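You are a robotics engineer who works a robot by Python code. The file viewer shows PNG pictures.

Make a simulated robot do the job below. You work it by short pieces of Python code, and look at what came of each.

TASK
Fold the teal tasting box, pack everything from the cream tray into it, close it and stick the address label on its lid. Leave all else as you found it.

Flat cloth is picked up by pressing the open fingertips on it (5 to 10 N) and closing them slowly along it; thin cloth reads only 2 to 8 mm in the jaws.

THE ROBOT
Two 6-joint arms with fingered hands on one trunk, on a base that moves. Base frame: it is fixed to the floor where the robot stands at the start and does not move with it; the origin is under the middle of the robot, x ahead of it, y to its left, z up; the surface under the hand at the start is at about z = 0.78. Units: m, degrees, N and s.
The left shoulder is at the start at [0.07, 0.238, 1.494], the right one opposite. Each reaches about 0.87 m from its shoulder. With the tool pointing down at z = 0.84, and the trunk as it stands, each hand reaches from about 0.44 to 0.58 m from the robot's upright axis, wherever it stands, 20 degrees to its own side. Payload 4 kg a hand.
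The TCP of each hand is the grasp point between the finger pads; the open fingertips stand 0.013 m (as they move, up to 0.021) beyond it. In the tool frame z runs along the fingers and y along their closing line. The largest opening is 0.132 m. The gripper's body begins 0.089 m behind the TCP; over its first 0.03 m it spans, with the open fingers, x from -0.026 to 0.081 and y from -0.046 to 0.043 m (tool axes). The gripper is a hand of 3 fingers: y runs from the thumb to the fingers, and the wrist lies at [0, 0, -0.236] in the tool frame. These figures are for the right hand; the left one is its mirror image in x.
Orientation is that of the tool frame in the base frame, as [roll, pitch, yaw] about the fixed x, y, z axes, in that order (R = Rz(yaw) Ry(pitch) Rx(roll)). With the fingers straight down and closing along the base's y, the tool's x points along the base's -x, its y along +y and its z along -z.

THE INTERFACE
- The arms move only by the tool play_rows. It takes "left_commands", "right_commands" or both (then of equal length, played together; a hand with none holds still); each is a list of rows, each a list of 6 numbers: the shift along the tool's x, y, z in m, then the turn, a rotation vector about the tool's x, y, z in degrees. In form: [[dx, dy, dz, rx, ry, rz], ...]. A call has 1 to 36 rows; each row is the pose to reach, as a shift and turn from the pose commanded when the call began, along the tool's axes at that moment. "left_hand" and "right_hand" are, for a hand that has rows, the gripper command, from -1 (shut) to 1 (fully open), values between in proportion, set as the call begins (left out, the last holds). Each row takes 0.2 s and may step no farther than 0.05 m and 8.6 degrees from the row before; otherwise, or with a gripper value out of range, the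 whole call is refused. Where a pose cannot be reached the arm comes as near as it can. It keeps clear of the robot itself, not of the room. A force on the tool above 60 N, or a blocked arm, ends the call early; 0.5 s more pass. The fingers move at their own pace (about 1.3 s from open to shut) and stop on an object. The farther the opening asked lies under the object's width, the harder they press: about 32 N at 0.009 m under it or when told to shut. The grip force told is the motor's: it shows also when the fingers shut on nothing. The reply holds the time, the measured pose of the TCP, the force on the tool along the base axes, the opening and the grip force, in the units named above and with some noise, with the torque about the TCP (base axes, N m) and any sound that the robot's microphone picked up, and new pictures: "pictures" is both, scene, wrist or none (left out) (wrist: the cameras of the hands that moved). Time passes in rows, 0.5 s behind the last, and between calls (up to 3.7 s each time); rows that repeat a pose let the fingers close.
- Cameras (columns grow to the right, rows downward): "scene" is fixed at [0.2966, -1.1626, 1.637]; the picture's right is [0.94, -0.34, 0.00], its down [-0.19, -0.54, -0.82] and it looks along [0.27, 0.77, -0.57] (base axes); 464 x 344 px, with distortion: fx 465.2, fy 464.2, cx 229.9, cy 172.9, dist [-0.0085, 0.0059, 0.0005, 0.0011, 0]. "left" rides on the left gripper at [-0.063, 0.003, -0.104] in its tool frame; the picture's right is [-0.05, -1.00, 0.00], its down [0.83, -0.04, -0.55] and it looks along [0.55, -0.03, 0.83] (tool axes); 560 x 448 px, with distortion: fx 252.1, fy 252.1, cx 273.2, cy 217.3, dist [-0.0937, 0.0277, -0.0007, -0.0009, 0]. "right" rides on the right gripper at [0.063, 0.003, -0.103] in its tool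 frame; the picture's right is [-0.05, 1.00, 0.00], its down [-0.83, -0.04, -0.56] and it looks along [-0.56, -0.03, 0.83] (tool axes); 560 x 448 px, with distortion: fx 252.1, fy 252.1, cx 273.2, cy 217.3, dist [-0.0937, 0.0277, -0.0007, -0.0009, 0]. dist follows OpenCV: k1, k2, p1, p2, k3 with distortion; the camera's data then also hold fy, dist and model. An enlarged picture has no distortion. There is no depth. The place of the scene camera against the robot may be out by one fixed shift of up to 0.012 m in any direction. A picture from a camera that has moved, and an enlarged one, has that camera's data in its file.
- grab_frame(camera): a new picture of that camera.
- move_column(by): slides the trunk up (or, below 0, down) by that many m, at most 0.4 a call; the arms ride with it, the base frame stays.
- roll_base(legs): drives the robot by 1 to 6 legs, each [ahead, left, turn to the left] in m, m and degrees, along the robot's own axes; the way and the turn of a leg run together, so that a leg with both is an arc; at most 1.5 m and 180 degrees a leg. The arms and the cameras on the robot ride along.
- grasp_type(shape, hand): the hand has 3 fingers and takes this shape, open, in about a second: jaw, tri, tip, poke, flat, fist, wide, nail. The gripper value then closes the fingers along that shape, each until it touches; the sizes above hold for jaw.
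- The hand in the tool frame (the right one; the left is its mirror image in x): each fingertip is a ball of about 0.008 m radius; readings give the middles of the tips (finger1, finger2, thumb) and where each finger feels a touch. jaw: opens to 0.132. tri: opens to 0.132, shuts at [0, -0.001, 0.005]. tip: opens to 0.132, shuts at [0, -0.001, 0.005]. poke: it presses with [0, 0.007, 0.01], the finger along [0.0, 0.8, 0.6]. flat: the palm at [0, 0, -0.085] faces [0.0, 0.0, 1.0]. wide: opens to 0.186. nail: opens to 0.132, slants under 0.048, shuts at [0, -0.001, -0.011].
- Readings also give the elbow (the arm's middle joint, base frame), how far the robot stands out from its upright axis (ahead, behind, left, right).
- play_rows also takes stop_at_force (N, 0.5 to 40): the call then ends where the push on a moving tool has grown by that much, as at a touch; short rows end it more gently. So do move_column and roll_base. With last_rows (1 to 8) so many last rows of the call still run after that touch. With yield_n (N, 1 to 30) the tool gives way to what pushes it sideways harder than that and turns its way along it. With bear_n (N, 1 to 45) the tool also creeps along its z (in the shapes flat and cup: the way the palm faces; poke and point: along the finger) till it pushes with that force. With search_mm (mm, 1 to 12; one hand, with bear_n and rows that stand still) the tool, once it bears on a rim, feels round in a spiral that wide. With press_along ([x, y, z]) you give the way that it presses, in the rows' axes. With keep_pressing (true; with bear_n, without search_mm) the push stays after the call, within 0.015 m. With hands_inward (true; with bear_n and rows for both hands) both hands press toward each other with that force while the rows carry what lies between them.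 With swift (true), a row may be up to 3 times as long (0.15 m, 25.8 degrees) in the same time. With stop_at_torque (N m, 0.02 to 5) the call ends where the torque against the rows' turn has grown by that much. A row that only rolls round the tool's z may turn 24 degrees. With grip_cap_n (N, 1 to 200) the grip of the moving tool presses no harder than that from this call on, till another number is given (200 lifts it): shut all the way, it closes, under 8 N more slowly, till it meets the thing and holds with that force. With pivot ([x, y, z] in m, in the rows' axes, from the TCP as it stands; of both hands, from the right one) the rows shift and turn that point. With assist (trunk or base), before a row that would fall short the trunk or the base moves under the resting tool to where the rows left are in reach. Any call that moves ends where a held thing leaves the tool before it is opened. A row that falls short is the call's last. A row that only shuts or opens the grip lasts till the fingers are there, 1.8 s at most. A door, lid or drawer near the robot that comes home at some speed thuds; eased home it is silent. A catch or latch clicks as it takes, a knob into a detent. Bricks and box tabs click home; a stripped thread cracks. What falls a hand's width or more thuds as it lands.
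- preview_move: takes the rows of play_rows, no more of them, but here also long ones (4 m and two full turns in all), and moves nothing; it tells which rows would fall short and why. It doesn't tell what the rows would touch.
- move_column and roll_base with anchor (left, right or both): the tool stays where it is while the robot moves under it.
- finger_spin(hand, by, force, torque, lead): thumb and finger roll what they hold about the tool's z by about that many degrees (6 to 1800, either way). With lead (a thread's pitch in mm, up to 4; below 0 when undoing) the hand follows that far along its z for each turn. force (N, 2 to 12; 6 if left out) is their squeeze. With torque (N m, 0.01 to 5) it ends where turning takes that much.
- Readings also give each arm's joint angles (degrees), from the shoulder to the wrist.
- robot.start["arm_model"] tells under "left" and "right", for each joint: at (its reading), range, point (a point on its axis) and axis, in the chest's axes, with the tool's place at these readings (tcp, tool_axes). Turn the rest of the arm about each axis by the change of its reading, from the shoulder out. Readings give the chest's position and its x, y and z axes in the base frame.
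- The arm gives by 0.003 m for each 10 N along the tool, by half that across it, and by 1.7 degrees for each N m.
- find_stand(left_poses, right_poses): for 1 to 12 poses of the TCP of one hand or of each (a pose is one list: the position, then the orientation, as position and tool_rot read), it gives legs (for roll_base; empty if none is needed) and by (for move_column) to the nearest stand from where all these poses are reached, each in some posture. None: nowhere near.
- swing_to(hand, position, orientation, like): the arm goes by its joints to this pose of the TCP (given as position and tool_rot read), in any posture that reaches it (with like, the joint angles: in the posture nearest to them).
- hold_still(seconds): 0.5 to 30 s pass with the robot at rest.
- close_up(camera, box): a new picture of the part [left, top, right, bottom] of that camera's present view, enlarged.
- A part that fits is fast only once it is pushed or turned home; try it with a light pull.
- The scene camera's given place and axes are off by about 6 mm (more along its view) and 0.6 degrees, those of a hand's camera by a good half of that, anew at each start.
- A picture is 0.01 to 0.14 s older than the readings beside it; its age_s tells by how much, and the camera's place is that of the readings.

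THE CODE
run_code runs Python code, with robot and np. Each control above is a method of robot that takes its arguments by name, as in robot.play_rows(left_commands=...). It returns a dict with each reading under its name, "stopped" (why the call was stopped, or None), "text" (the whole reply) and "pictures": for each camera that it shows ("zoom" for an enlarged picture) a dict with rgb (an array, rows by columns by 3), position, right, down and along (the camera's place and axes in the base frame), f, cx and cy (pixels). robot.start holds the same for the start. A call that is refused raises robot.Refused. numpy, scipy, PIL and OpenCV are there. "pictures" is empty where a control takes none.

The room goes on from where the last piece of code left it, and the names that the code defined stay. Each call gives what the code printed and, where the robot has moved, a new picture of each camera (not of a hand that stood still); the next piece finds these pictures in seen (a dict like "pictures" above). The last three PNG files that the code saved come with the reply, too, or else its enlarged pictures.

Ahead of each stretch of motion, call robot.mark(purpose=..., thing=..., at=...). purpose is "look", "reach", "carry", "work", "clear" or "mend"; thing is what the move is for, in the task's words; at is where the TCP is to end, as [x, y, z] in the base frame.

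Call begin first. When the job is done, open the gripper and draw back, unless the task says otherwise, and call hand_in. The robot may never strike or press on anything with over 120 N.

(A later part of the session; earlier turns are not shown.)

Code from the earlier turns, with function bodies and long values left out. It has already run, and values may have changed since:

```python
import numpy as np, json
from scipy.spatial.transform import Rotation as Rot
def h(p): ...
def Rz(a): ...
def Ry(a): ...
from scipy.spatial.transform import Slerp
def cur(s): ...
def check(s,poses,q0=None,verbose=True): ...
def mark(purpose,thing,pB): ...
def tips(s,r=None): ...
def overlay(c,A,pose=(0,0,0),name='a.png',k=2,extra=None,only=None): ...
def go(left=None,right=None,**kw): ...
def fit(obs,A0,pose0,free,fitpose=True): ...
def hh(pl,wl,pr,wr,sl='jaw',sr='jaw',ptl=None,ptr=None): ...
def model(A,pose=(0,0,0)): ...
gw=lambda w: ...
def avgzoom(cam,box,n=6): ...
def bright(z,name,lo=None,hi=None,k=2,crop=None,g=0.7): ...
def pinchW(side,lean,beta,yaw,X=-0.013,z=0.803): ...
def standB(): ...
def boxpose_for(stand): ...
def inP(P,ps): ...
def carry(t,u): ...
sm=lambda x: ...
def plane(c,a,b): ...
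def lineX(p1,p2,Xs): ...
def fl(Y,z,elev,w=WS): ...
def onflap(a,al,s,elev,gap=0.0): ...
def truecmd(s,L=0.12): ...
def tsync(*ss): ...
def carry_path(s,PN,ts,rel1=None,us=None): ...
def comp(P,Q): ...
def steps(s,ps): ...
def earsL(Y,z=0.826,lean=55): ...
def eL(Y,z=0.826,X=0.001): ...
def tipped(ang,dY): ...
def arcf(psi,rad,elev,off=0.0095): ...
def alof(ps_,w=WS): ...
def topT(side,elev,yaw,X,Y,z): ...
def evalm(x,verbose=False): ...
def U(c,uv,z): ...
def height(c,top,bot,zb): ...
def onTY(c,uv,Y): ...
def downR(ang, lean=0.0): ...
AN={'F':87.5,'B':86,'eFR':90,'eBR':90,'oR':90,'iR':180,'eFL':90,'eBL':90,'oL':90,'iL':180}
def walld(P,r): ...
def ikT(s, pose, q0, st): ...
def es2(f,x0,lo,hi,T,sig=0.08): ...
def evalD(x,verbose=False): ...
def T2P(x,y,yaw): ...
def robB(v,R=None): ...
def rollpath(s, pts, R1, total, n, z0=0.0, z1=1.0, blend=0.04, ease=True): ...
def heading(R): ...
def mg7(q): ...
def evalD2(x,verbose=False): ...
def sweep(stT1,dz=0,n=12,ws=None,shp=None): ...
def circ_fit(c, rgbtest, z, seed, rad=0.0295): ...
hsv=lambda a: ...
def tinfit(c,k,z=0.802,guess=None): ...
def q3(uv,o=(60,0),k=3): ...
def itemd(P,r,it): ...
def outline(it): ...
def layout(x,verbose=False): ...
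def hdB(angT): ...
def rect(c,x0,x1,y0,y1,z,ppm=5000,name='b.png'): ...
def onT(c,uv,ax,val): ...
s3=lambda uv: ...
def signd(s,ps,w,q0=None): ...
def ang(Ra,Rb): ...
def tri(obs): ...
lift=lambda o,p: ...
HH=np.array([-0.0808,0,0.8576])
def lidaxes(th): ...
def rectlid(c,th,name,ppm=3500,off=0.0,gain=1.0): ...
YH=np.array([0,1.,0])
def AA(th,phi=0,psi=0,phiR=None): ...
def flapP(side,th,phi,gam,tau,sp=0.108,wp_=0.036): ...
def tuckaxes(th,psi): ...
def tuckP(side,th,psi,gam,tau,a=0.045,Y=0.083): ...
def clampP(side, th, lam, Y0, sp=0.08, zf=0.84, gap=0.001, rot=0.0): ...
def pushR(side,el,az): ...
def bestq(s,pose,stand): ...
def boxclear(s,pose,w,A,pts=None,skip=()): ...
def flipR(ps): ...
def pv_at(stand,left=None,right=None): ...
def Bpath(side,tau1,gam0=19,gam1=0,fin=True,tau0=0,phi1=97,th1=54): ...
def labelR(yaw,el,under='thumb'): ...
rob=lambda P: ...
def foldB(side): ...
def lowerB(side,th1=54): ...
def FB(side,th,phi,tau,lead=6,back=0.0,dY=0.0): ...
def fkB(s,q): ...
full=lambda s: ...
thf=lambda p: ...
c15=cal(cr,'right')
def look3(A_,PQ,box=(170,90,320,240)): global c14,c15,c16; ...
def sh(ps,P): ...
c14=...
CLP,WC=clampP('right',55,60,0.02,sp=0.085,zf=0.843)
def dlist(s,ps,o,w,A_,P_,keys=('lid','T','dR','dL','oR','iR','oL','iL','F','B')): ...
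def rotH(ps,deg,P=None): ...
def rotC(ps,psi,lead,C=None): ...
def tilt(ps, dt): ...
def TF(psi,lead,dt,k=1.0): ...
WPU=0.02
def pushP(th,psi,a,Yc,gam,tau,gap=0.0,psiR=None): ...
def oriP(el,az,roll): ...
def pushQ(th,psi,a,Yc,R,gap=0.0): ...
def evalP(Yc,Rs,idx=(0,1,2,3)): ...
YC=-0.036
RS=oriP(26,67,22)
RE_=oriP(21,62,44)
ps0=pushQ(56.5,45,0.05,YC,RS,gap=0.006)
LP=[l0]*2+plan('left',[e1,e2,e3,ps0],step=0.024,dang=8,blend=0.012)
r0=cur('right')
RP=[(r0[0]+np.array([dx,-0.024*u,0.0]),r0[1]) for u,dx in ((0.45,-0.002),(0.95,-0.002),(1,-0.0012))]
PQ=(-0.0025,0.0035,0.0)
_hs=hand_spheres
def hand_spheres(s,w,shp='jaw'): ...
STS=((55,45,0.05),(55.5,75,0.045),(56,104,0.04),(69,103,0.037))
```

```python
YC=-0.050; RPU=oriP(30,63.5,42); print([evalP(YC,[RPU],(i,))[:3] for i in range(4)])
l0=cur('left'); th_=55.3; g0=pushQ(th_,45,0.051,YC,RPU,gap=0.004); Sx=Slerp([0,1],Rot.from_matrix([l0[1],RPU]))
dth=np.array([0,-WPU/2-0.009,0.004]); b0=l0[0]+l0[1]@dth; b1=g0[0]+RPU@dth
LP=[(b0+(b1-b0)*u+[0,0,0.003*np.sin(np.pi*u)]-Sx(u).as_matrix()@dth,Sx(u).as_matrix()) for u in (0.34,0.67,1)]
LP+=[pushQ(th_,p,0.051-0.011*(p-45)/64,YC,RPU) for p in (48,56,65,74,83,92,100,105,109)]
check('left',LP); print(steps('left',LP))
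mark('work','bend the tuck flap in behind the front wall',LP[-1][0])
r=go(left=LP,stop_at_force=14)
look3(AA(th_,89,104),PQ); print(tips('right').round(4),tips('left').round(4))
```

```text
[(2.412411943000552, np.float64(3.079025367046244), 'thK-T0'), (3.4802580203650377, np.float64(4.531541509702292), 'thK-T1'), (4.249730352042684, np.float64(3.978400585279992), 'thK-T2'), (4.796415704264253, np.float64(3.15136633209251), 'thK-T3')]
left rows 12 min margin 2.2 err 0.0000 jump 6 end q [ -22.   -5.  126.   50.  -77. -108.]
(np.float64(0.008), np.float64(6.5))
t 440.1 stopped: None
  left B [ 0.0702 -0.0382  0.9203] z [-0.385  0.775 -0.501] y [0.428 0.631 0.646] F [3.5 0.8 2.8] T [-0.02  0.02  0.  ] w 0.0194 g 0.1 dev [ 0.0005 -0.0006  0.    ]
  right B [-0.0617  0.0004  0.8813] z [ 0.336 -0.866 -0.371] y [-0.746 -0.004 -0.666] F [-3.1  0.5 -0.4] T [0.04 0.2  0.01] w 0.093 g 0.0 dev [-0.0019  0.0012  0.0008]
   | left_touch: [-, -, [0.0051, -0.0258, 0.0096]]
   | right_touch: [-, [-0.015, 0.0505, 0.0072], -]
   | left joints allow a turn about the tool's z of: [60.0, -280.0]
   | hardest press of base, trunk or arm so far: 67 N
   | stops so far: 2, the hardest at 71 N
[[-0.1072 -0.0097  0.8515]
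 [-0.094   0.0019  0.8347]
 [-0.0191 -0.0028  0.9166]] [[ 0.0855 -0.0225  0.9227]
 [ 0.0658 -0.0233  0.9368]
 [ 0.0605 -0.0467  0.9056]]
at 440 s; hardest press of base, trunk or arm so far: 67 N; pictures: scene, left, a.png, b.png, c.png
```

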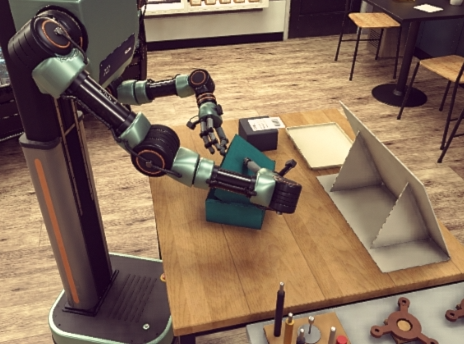

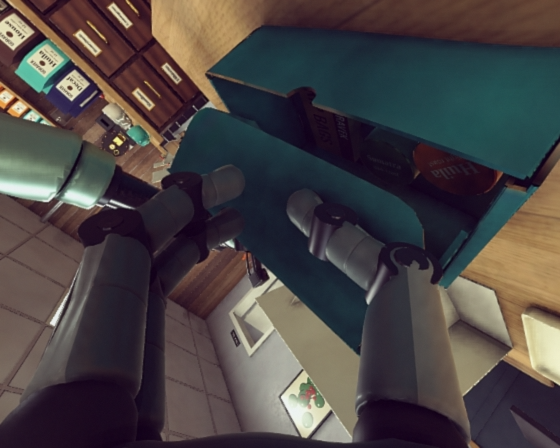

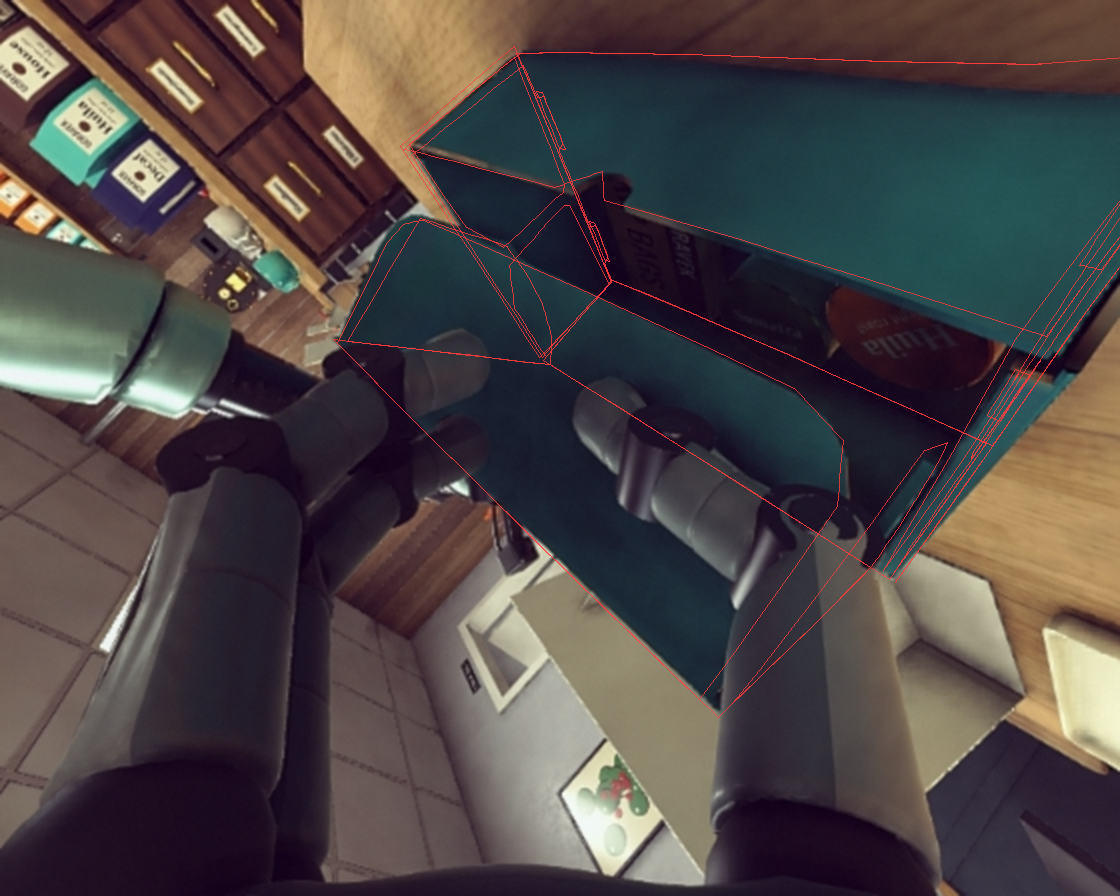

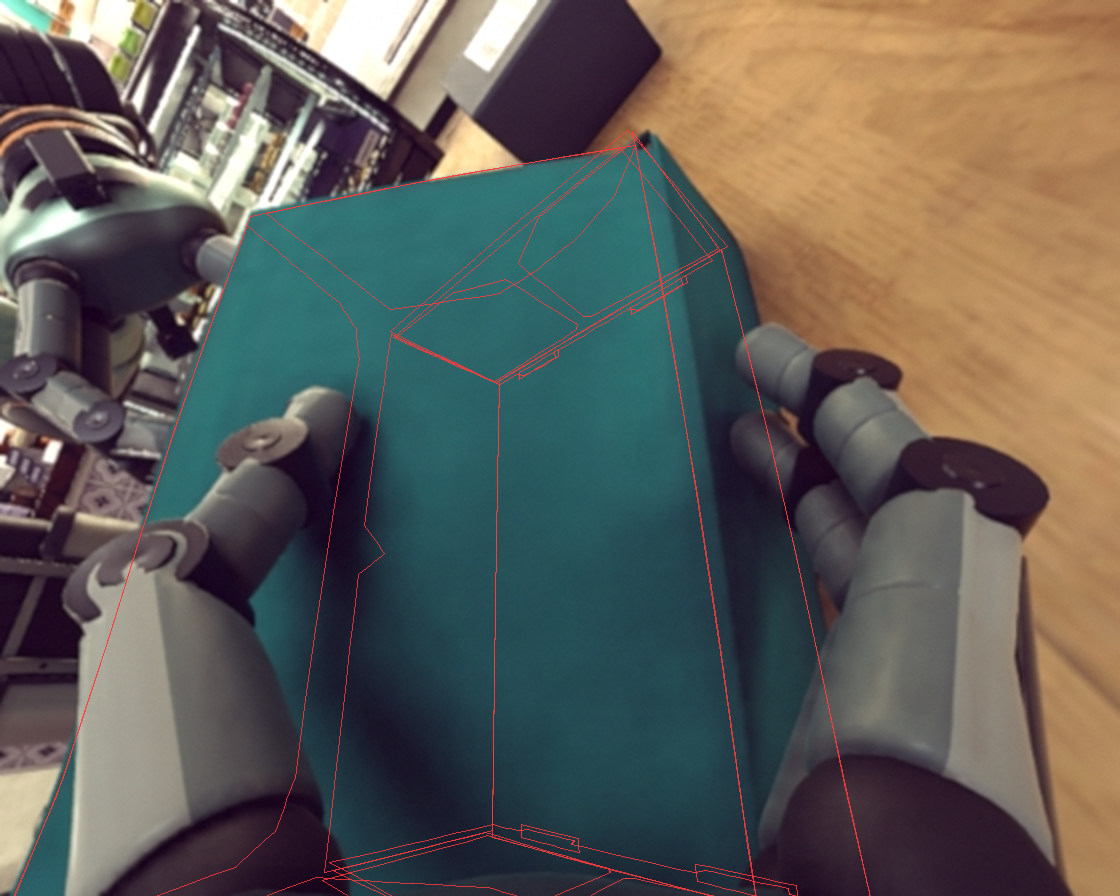

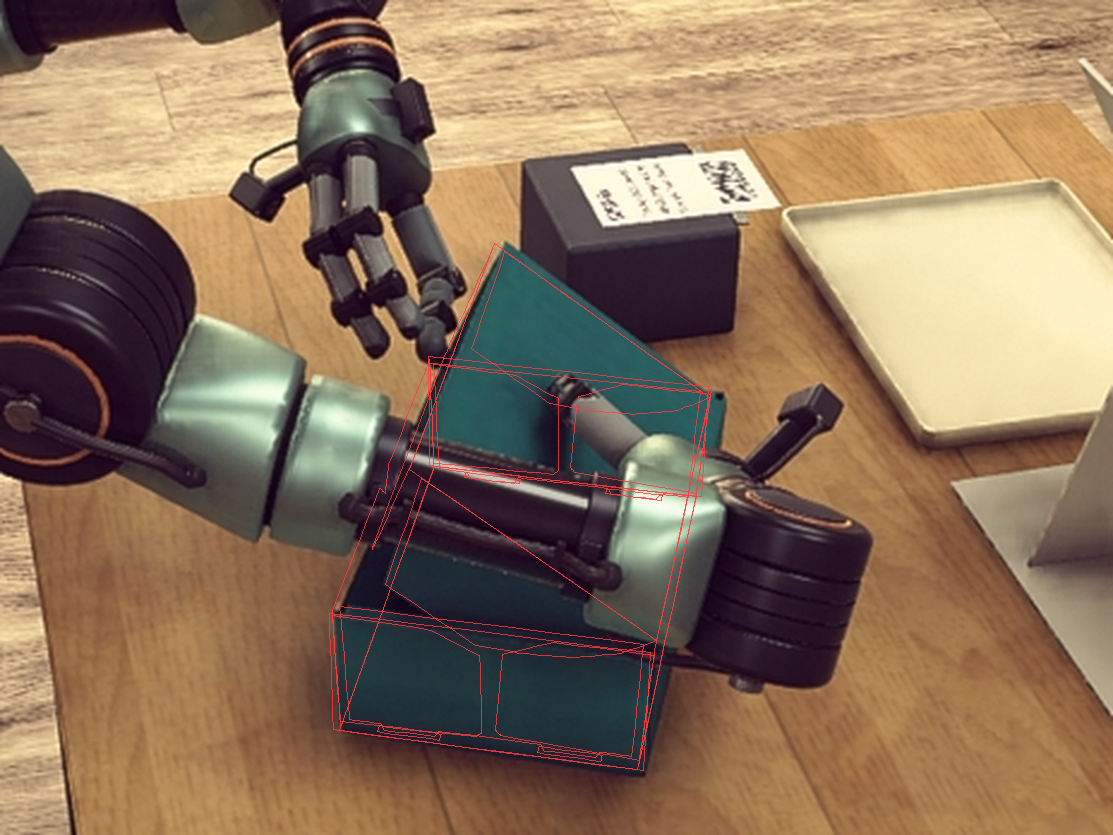

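```python
hs=lambda uv:((uv[0]+.5)/2.4-.5,(uv[1]+.5)/2.4-.5)
obs=[(c14,h((412,150)),'F',1),(c14,h((619,177)),'F',3),(c14,h((1055,358)),'F',5),(c14,h((335,343)),'lid',1),(c14,h((720,708)),'lid',2),(c14,h((846,447)),'T',6),(c14,h((799,392)),'T',4),(c14,h((420,217)),'T',3),
     (c16,hs((725,395)),'oR',2),(c16,hs((503,245)),'lid',2),(c16,hs((335,612)),'oL',1),(c16,hs((644,770)),'oL',3),(c15,h((650,140)),'oR',2),(c15,h((250,214)),'lid',2)]
Af,Pf=fit(obs,AA(56,89,102),np.array(PQ),['lid','T'])
thf_=Af['lid']-(90-AN['B']); print(thf_,Af['T'])
for th in (thf_,60,63,66,70):
    C,t,m=tuckaxes(th,Af['T']); print(round(th,1),'tip outer',(C+0.067*t-0.003*m).round(4))
overlay(c14,Af,Pf,'a.png',2); overlay(c16,Af,Pf,'c.png',2.4)
Ci=inP(Pf,(tuckaxes(thf_,Af['T'])[0],np.eye(3)))[0]; b=tips('left')[2]; C,t,m=tuckaxes(thf_,Af['T']); v=Rz(-Pf[2])@(b-[Pf[0],Pf[1],0])-C; print('thumb a,o,Y',v@t,-v@m,v[1])
v=Rz(-Pf[2])@(tips('right')[2]-[Pf[0],Pf[1],0])-HH; s1,n1=lidaxes(thf_); print('right thumb s,o',v@s1,-v@n1)
```

```text
pose [-0.0062  0.0046 -1.0397] {'lid': 60.1, 'T': 99.2} err mm [ 2.7  3.9  2.6  3.3  1.2 11.4  1.5  1.8  4.4  2.1  1.4  2.4  5.8  3.6]
56.42700523844517 99.19433813686868
56.4 tip outer [0.0721 0.     0.8791]
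60 tip outer [0.0731 0.     0.8695]
63 tip outer [0.0735 0.     0.8615]
66 tip outer [0.0735 0.     0.8534]
70 tip outer [0.0728 0.     0.8426]
thumb a,o,Y 0.04098064792937257 0.009888211516212836 -0.050102943193723944
right thumb s,o 0.0893049289351311 0.011543665678901128
at 440 s; hardest press of base, trunk or arm so far: 67 N; pictures: a.png, c.png
```

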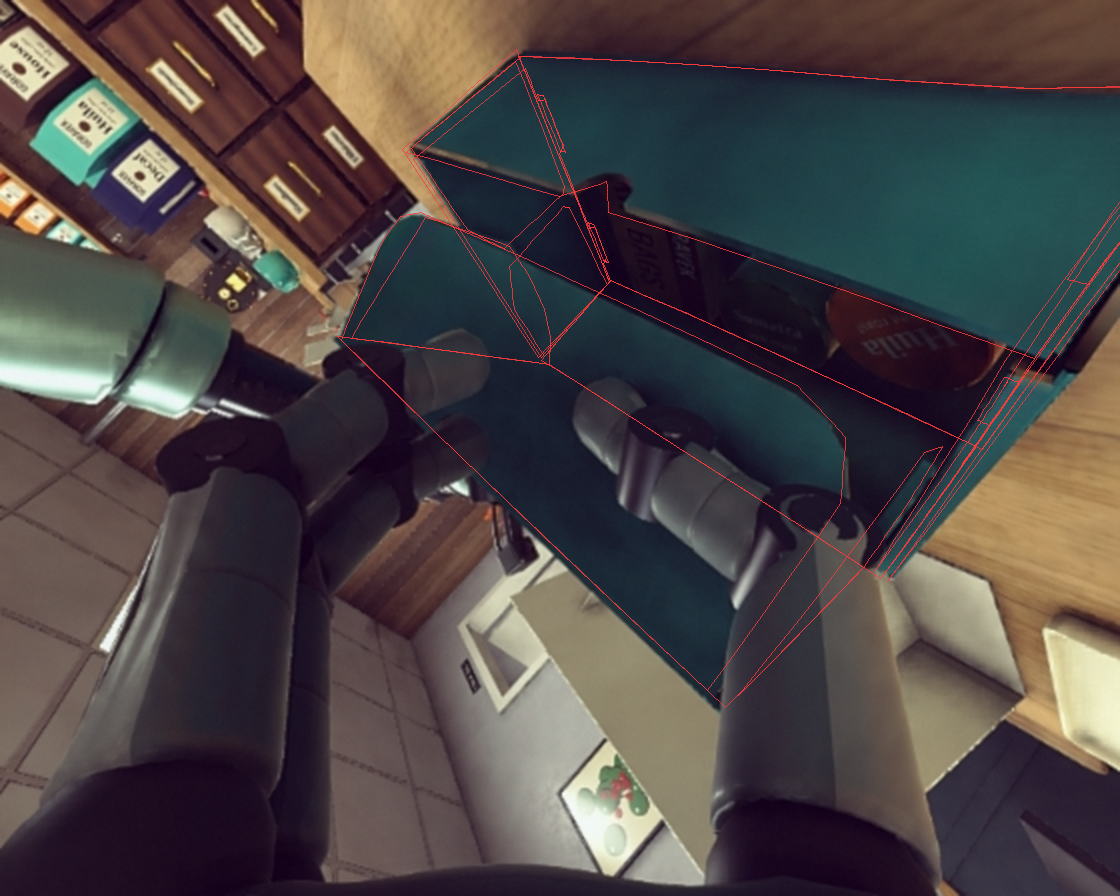

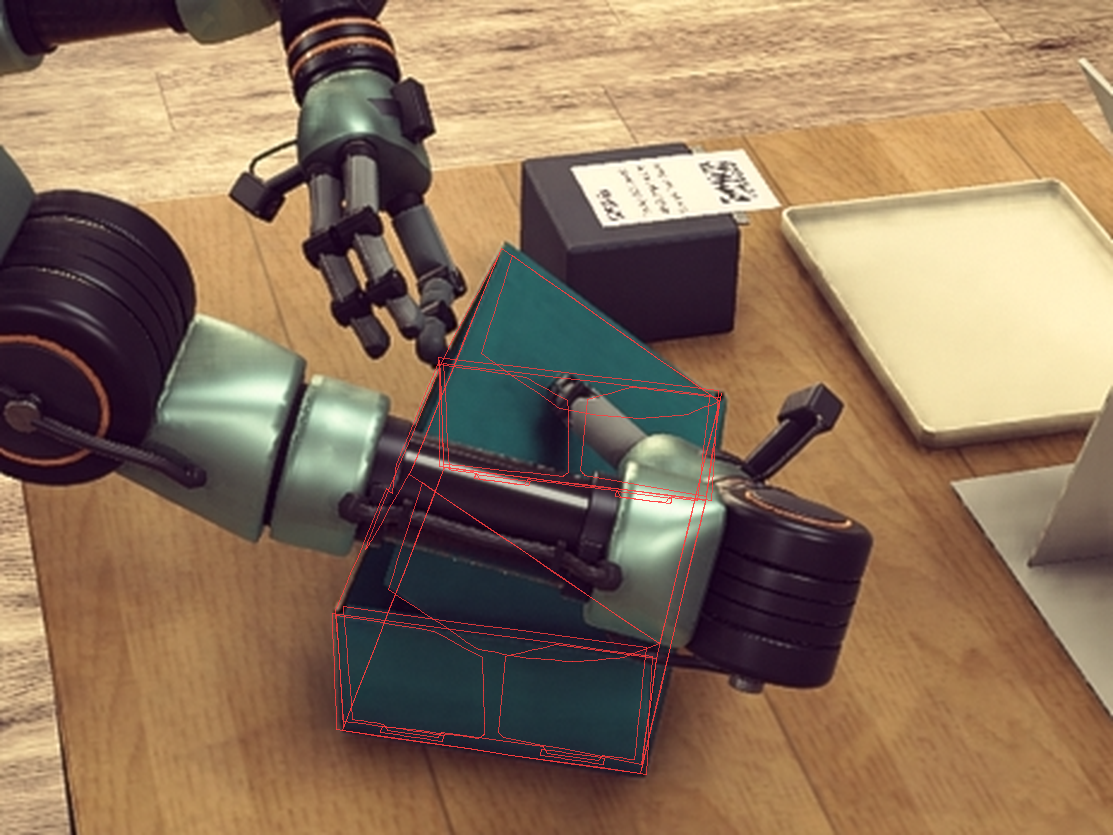

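```python
from scipy.optimize import brentq
PQ=tuple(Pf); TH1=thf_; PS1=Af['T']; Rq=Rz(PQ[2]); oq=np.array([PQ[0],PQ[1],0]); tb=lambda p:Rq.T@(p-oq); fb=lambda p:Rq@p+oq
tl=tips('left'); tr_=tips('right'); l0=cur('left'); r0=cur('right')
C,t,m=tuckaxes(TH1,PS1); v=tb(tl[2])-C; a_0,o_0,Y_0=v@t,-v@m,v[1]
def Lrow(th,psi,a):
    C,t,m=tuckaxes(th,psi); return (l0[0]+fb(C+a*t-o_0*m+Y_0*YH)-tl[2],l0[1])
def Rrow(th,piv=None,off=0.0115):
    piv=tr_[1] if piv is None else piv; n1=lidaxes(th)[1]
    f=lambda d:-(tb(piv+Rq@Ry(d)@Rq.T@(tr_[2]-piv))-HH)@n1-off
    d=brentq(f,-10,50); Q=Rq@Ry(d)@Rq.T; return piv+Q@(r0[0]-piv),Q@r0[1]
seq=[(TH1,PS1+3,a_0),(TH1+0.5,PS1+6,a_0-0.0005),(TH1+1.5,PS1+8,a_0-0.001),(60,PS1+8.5,a_0-0.0015),(62.5,PS1+8.5,a_0-0.002),(65,PS1+8.5,a_0-0.0025),(67.5,PS1+8,a_0-0.003),(69.5,PS1+7,a_0-0.0035)]
LP=[Lrow(*s) for s in seq]; RP=[Rrow(s[0]) for s in seq]; As=[AA(s[0],89,s[1]) for s in seq]
o=check('left',LP); print(dlist('left',LP,o,WPU,As,PQ,keys=('F','oR','iR'))); o=check('right',RP); print(boxclear('right',(tb(RP[-1][0]),Rq.T@RP[-1][1]),WC,As[-1],None,skip=('tip-',)),hh(LP[-1],WPU,RP[-1],WC))
mark('work','lead the tuck flap into the box behind the front wall',LP[-1][0])
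r=go(left=LP,right=RP,stop_at_force=7)
look3(As[-1],PQ); print(tips('right').round(4),tips('left').round(4))
```

```text
left rows 8 min margin 4.4 err 0.0000 jump 1 end q [ -23.   -4.  120.   52.  -73. -113.]
['thtip-F 40', 'thtip-F 38', 'thK-F 36', 'thK-F 31', 'thK-F 25', 'thK-F 19', 'thK-F 13', 'thK-F 8']
right rows 8 min margin 9.1 err 0.0000 jump 3 end q [  30.   -4.   53.   59. -100.   22.]
(np.float64(1.4), 'fa0-B') ('fatip', 'thtip', np.float64(56.2))
t 442.6 stopped: None
  left B [ 0.0716 -0.0381  0.8868] z [-0.383  0.774 -0.504] y [0.426 0.632 0.647] F [ 2.8 -2.   1.5] T [-0.06 -0.04  0.06] w 0.0201 g 0.0 dev [-0.     -0.0004 -0.0003]
  right B [-0.0535 -0.0005  0.8759] z [ 0.259 -0.863 -0.433] y [-0.859 -0.001 -0.512] F [-5.2  1.9  1.2] T [-0.01  0.01 -0.02] w 0.092 g 0.0 dev [-0.0019  0.0004  0.0029]
   | left_touch: [-, -, [0.005, -0.0228, 0.0143]]
   | right_touch: [-, [-0.0145, 0.0476, 0.007], [-0.0051, -0.0592, 0.0122]]
   | left joints allow a turn about the tool's z of: [60.0, -280.0]
   | right joints allow a turn about the tool's z of: [150.0, -190.0]
   | hardest press of base, trunk or arm so far: 67 N
   | stops so far: 2, the hardest at 71 N
[[-0.1038 -0.0105  0.8553]
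 [-0.0934  0.0018  0.8373]
 [-0.0049 -0.0039  0.9024]] [[ 0.0869 -0.0224  0.8892]
 [ 0.0672 -0.0231  0.9033]
 [ 0.0605 -0.0472  0.8708]]
at 443 s; hardest press of base, trunk or arm so far: 67 N; pictures: scene, right, left, a.png, b.png, c.png
```

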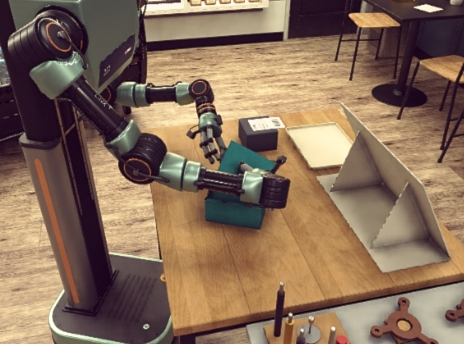

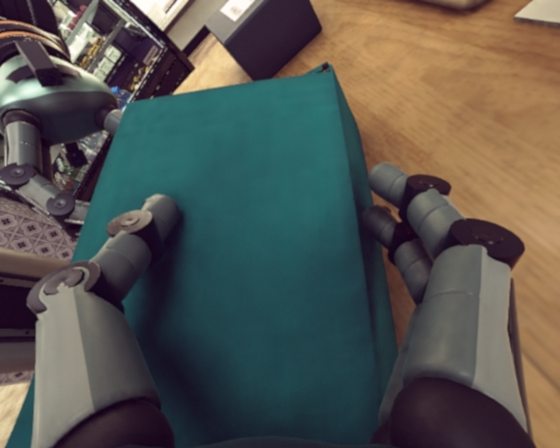

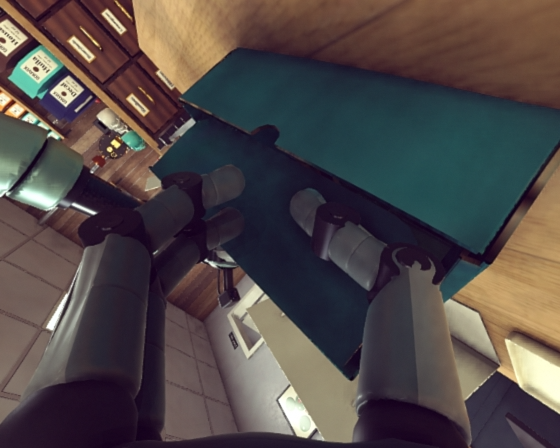

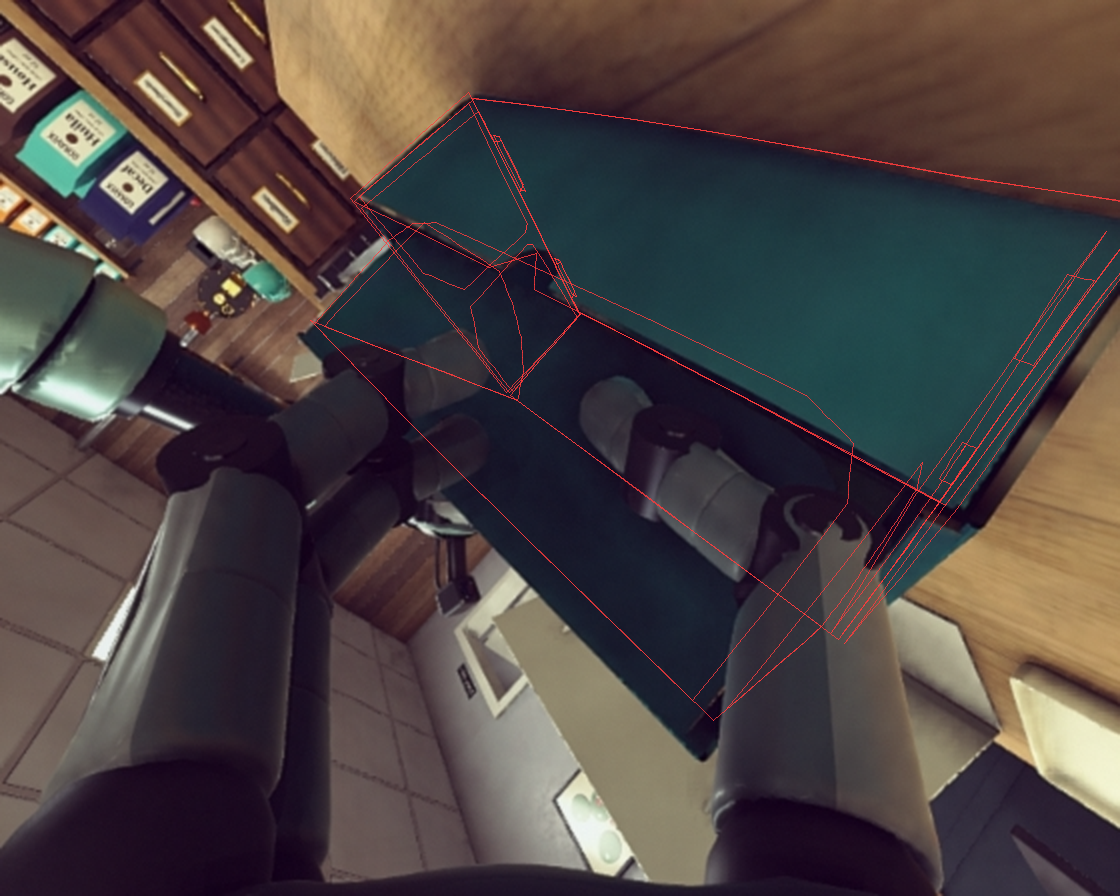

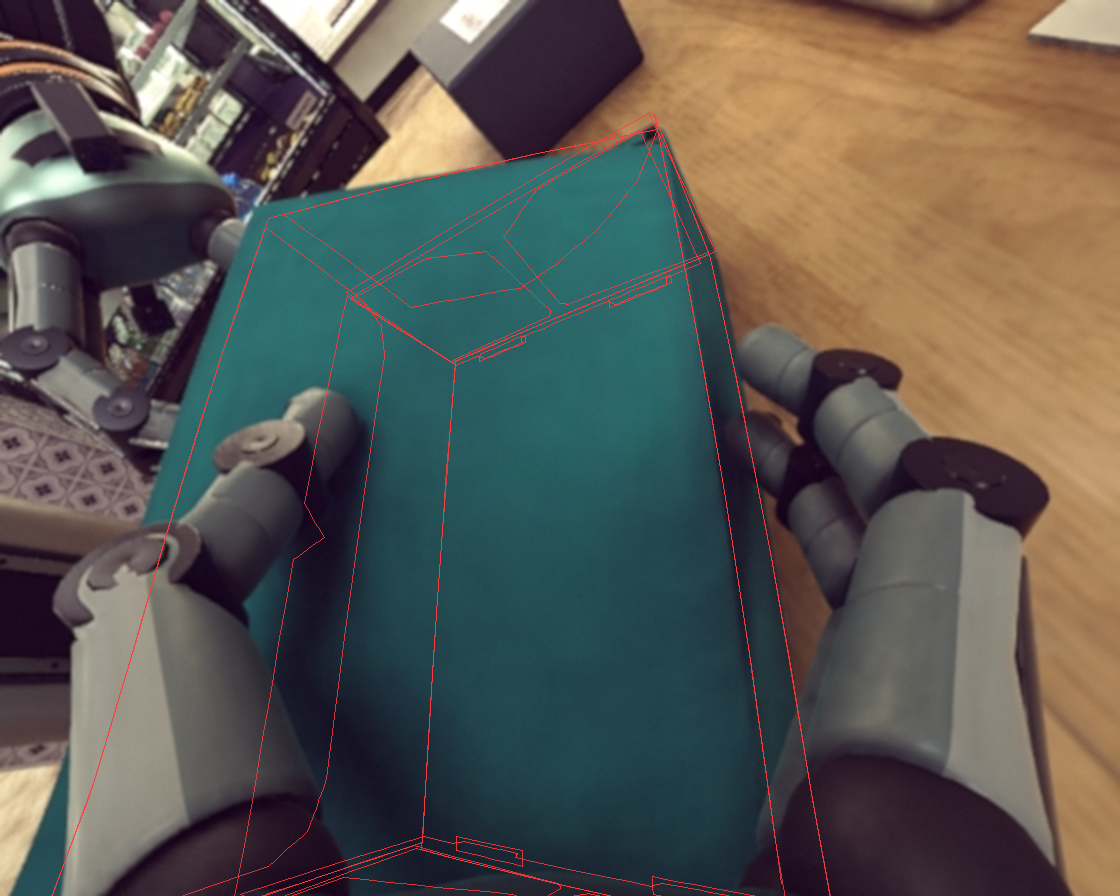

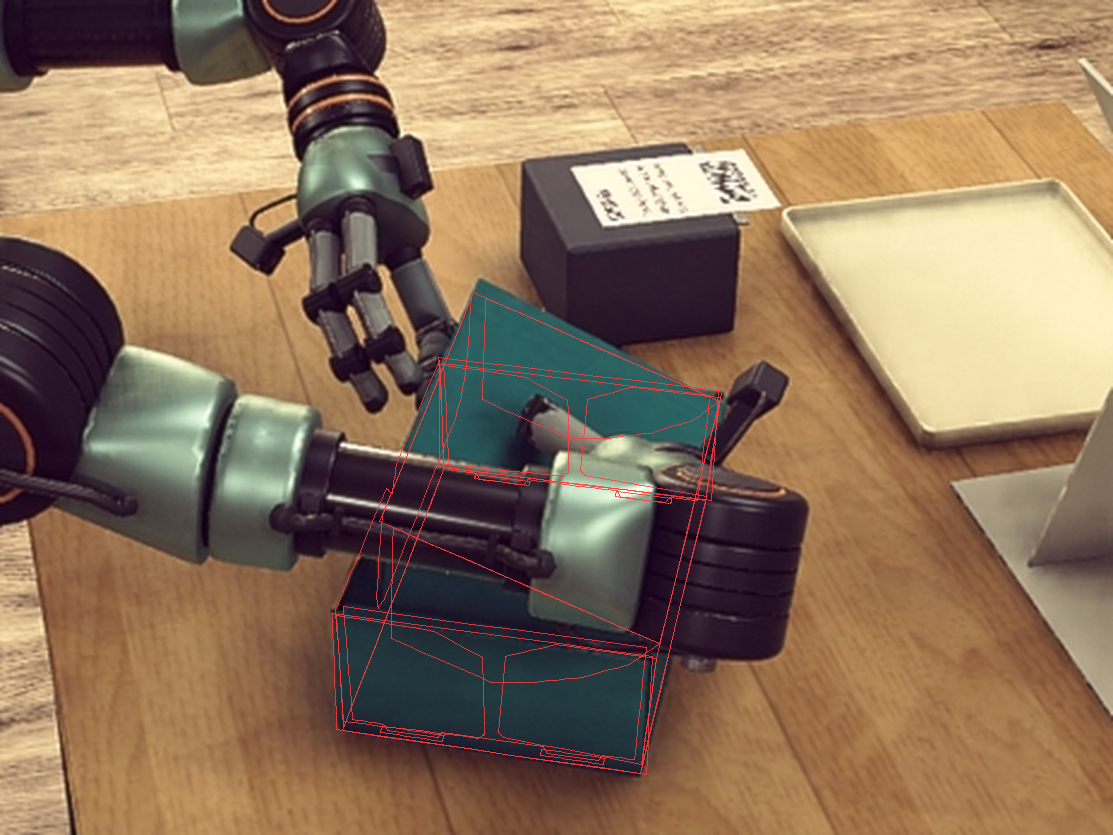

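```python
z=avgzoom('left',(170,80,510,290),5); bright(z,'a.png',lo=np.array([8,10,14]),hi=np.array([70,110,115]),k=2.4)
overlay(c14,AA(66.5,89,106),PQ,'b.png',2)
```

```text
at 443 s; hardest press of base, trunk or arm so far: 67 N; pictures: a.png, b.png
```

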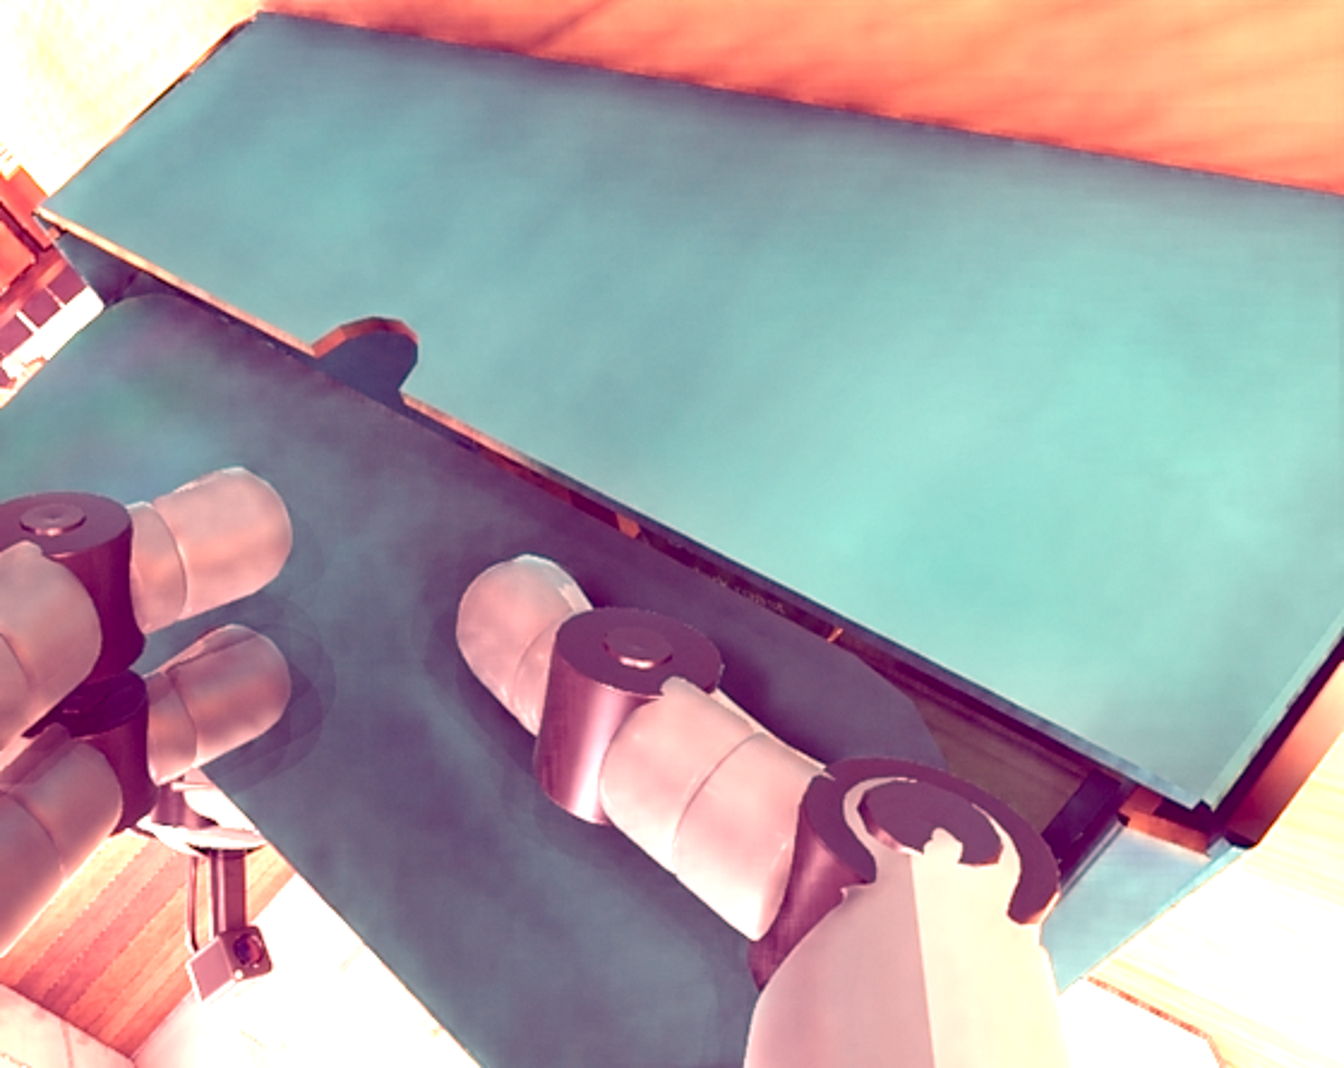

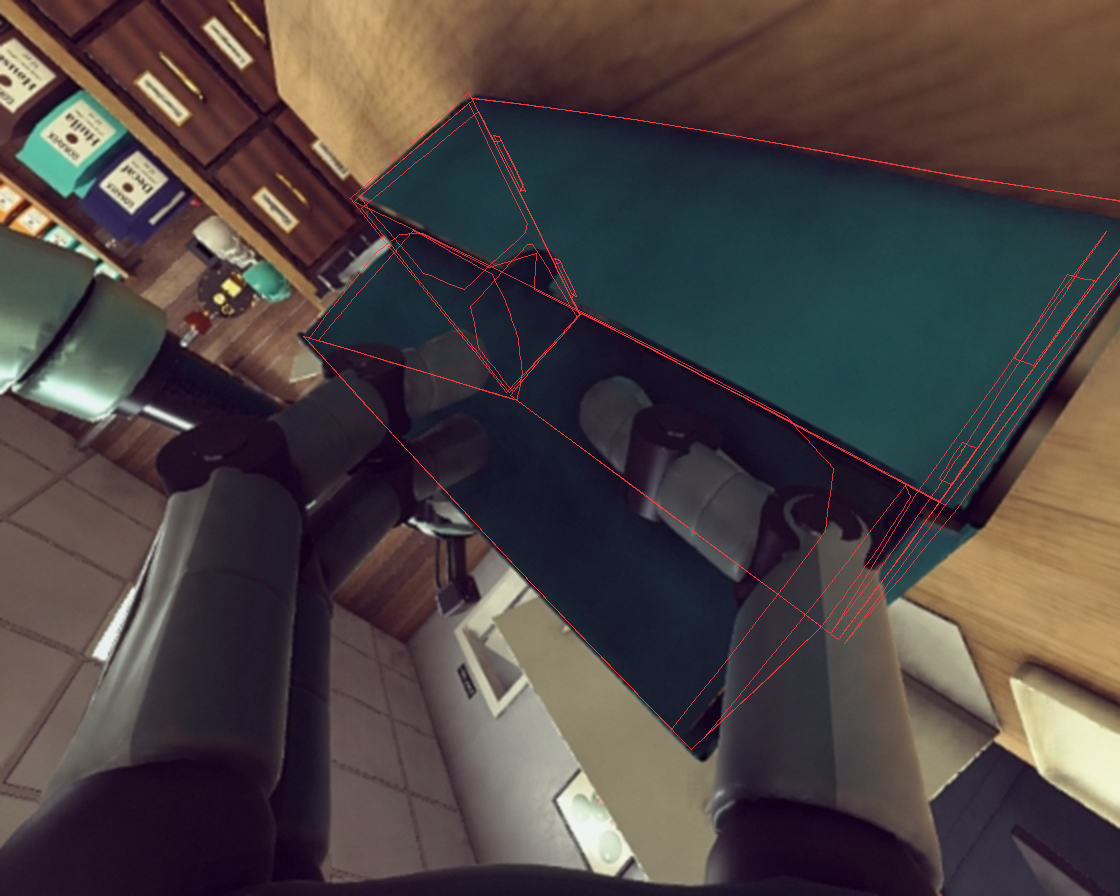

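```python
tl=tips('left'); tr_=tips('right'); l0=cur('left'); r0=cur('right')
v=tb(tr_[2])-HH; s1,n1=lidaxes(66); OFFT=-v@n1; print('thumb s,o',v@s1,OFFT)
piv=tr_[1]+[0,0,0.010]
seq=[(68,0.001,0),(70.5,0.003,0),(73,0.005,0.0005),(75,0.008,0.001),(76.5,0.013,0.003),(78,0.020,0.007),(79,0.028,0.012)]
RP=[Rrow(s[0],piv,OFFT) for s in seq]; LP=[(l0[0]+[s[1],-0.3*max(0,s[1]-0.008),s[2]],l0[1]) for s in seq]; As=[AA(s[0],89,100) for s in seq]
o=check('left',LP); print(dlist('left',LP,o,WPU,As,PQ,keys=('F','oR','iR','lid'))); o=check('right',RP); print(boxclear('right',(tb(RP[-1][0]),Rq.T@RP[-1][1]),WC,As[-1],None,skip=('tip-',)))
mark('work','close the lid of the teal box',RP[-1][0])
r=go(left=LP,right=RP,stop_at_force=12)
look3(AA(78,89,93),PQ); print(tips('right').round(4))
```

```text
thumb s,o 0.09333450551031935 0.007497970678637124
left rows 7 min margin 4.8 err 0.0000 jump 2 end q [ -29.   -3.  126.   53.  -72. -112.]
['thK-F 8', 'thtip-F 7', 'thtip-F 7', 'thtip-F 7', 'thtip-F 10', 'thtip-F 16', 'thtip-F 24']
right rows 7 min margin 6.9 err 0.0000 jump 2 end q [ 24.  -5.  63.  56. -97.  15.]
(np.float64(1.4), 'th0-lid')
t 444.8 stopped: None
  left B [ 0.0976 -0.0455  0.8993] z [-0.385  0.774 -0.502] y [0.43  0.632 0.645] F [-0.4 -0.6  0.7] T [ 0.    0.01 -0.02] w 0.0189 g 0.0 dev [-0.002  -0.0018  0.0002]
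  right B [-0.0487 -0.0016  0.8659] z [ 0.171 -0.864 -0.474] y [-0.943 -0.003 -0.333] F [-0.8  0.9  4.5] T [-0.02 -0.24  0.  ] w 0.0911 g 0.1 dev [-0.0014 -0.0006  0.002 ]
   | right_touch: [-, -, [-0.0065, -0.0606, 0.012]]
   | left joints allow a turn about the tool's z of: [60.0, -280.0]
   | right joints allow a turn about the tool's z of: [150.0, -180.0]
   | hardest press of base, trunk or arm so far: 67 N
   | stops so far: 2, the hardest at 71 N
[[-0.1021 -0.0117  0.8556]
 [-0.0952 -0.001   0.8358]
 [ 0.0048 -0.005   0.8828]]
at 445 s; hardest press of base, trunk or arm so far: 67 N; pictures: scene, right, left, a.png, b.png, c.png
```

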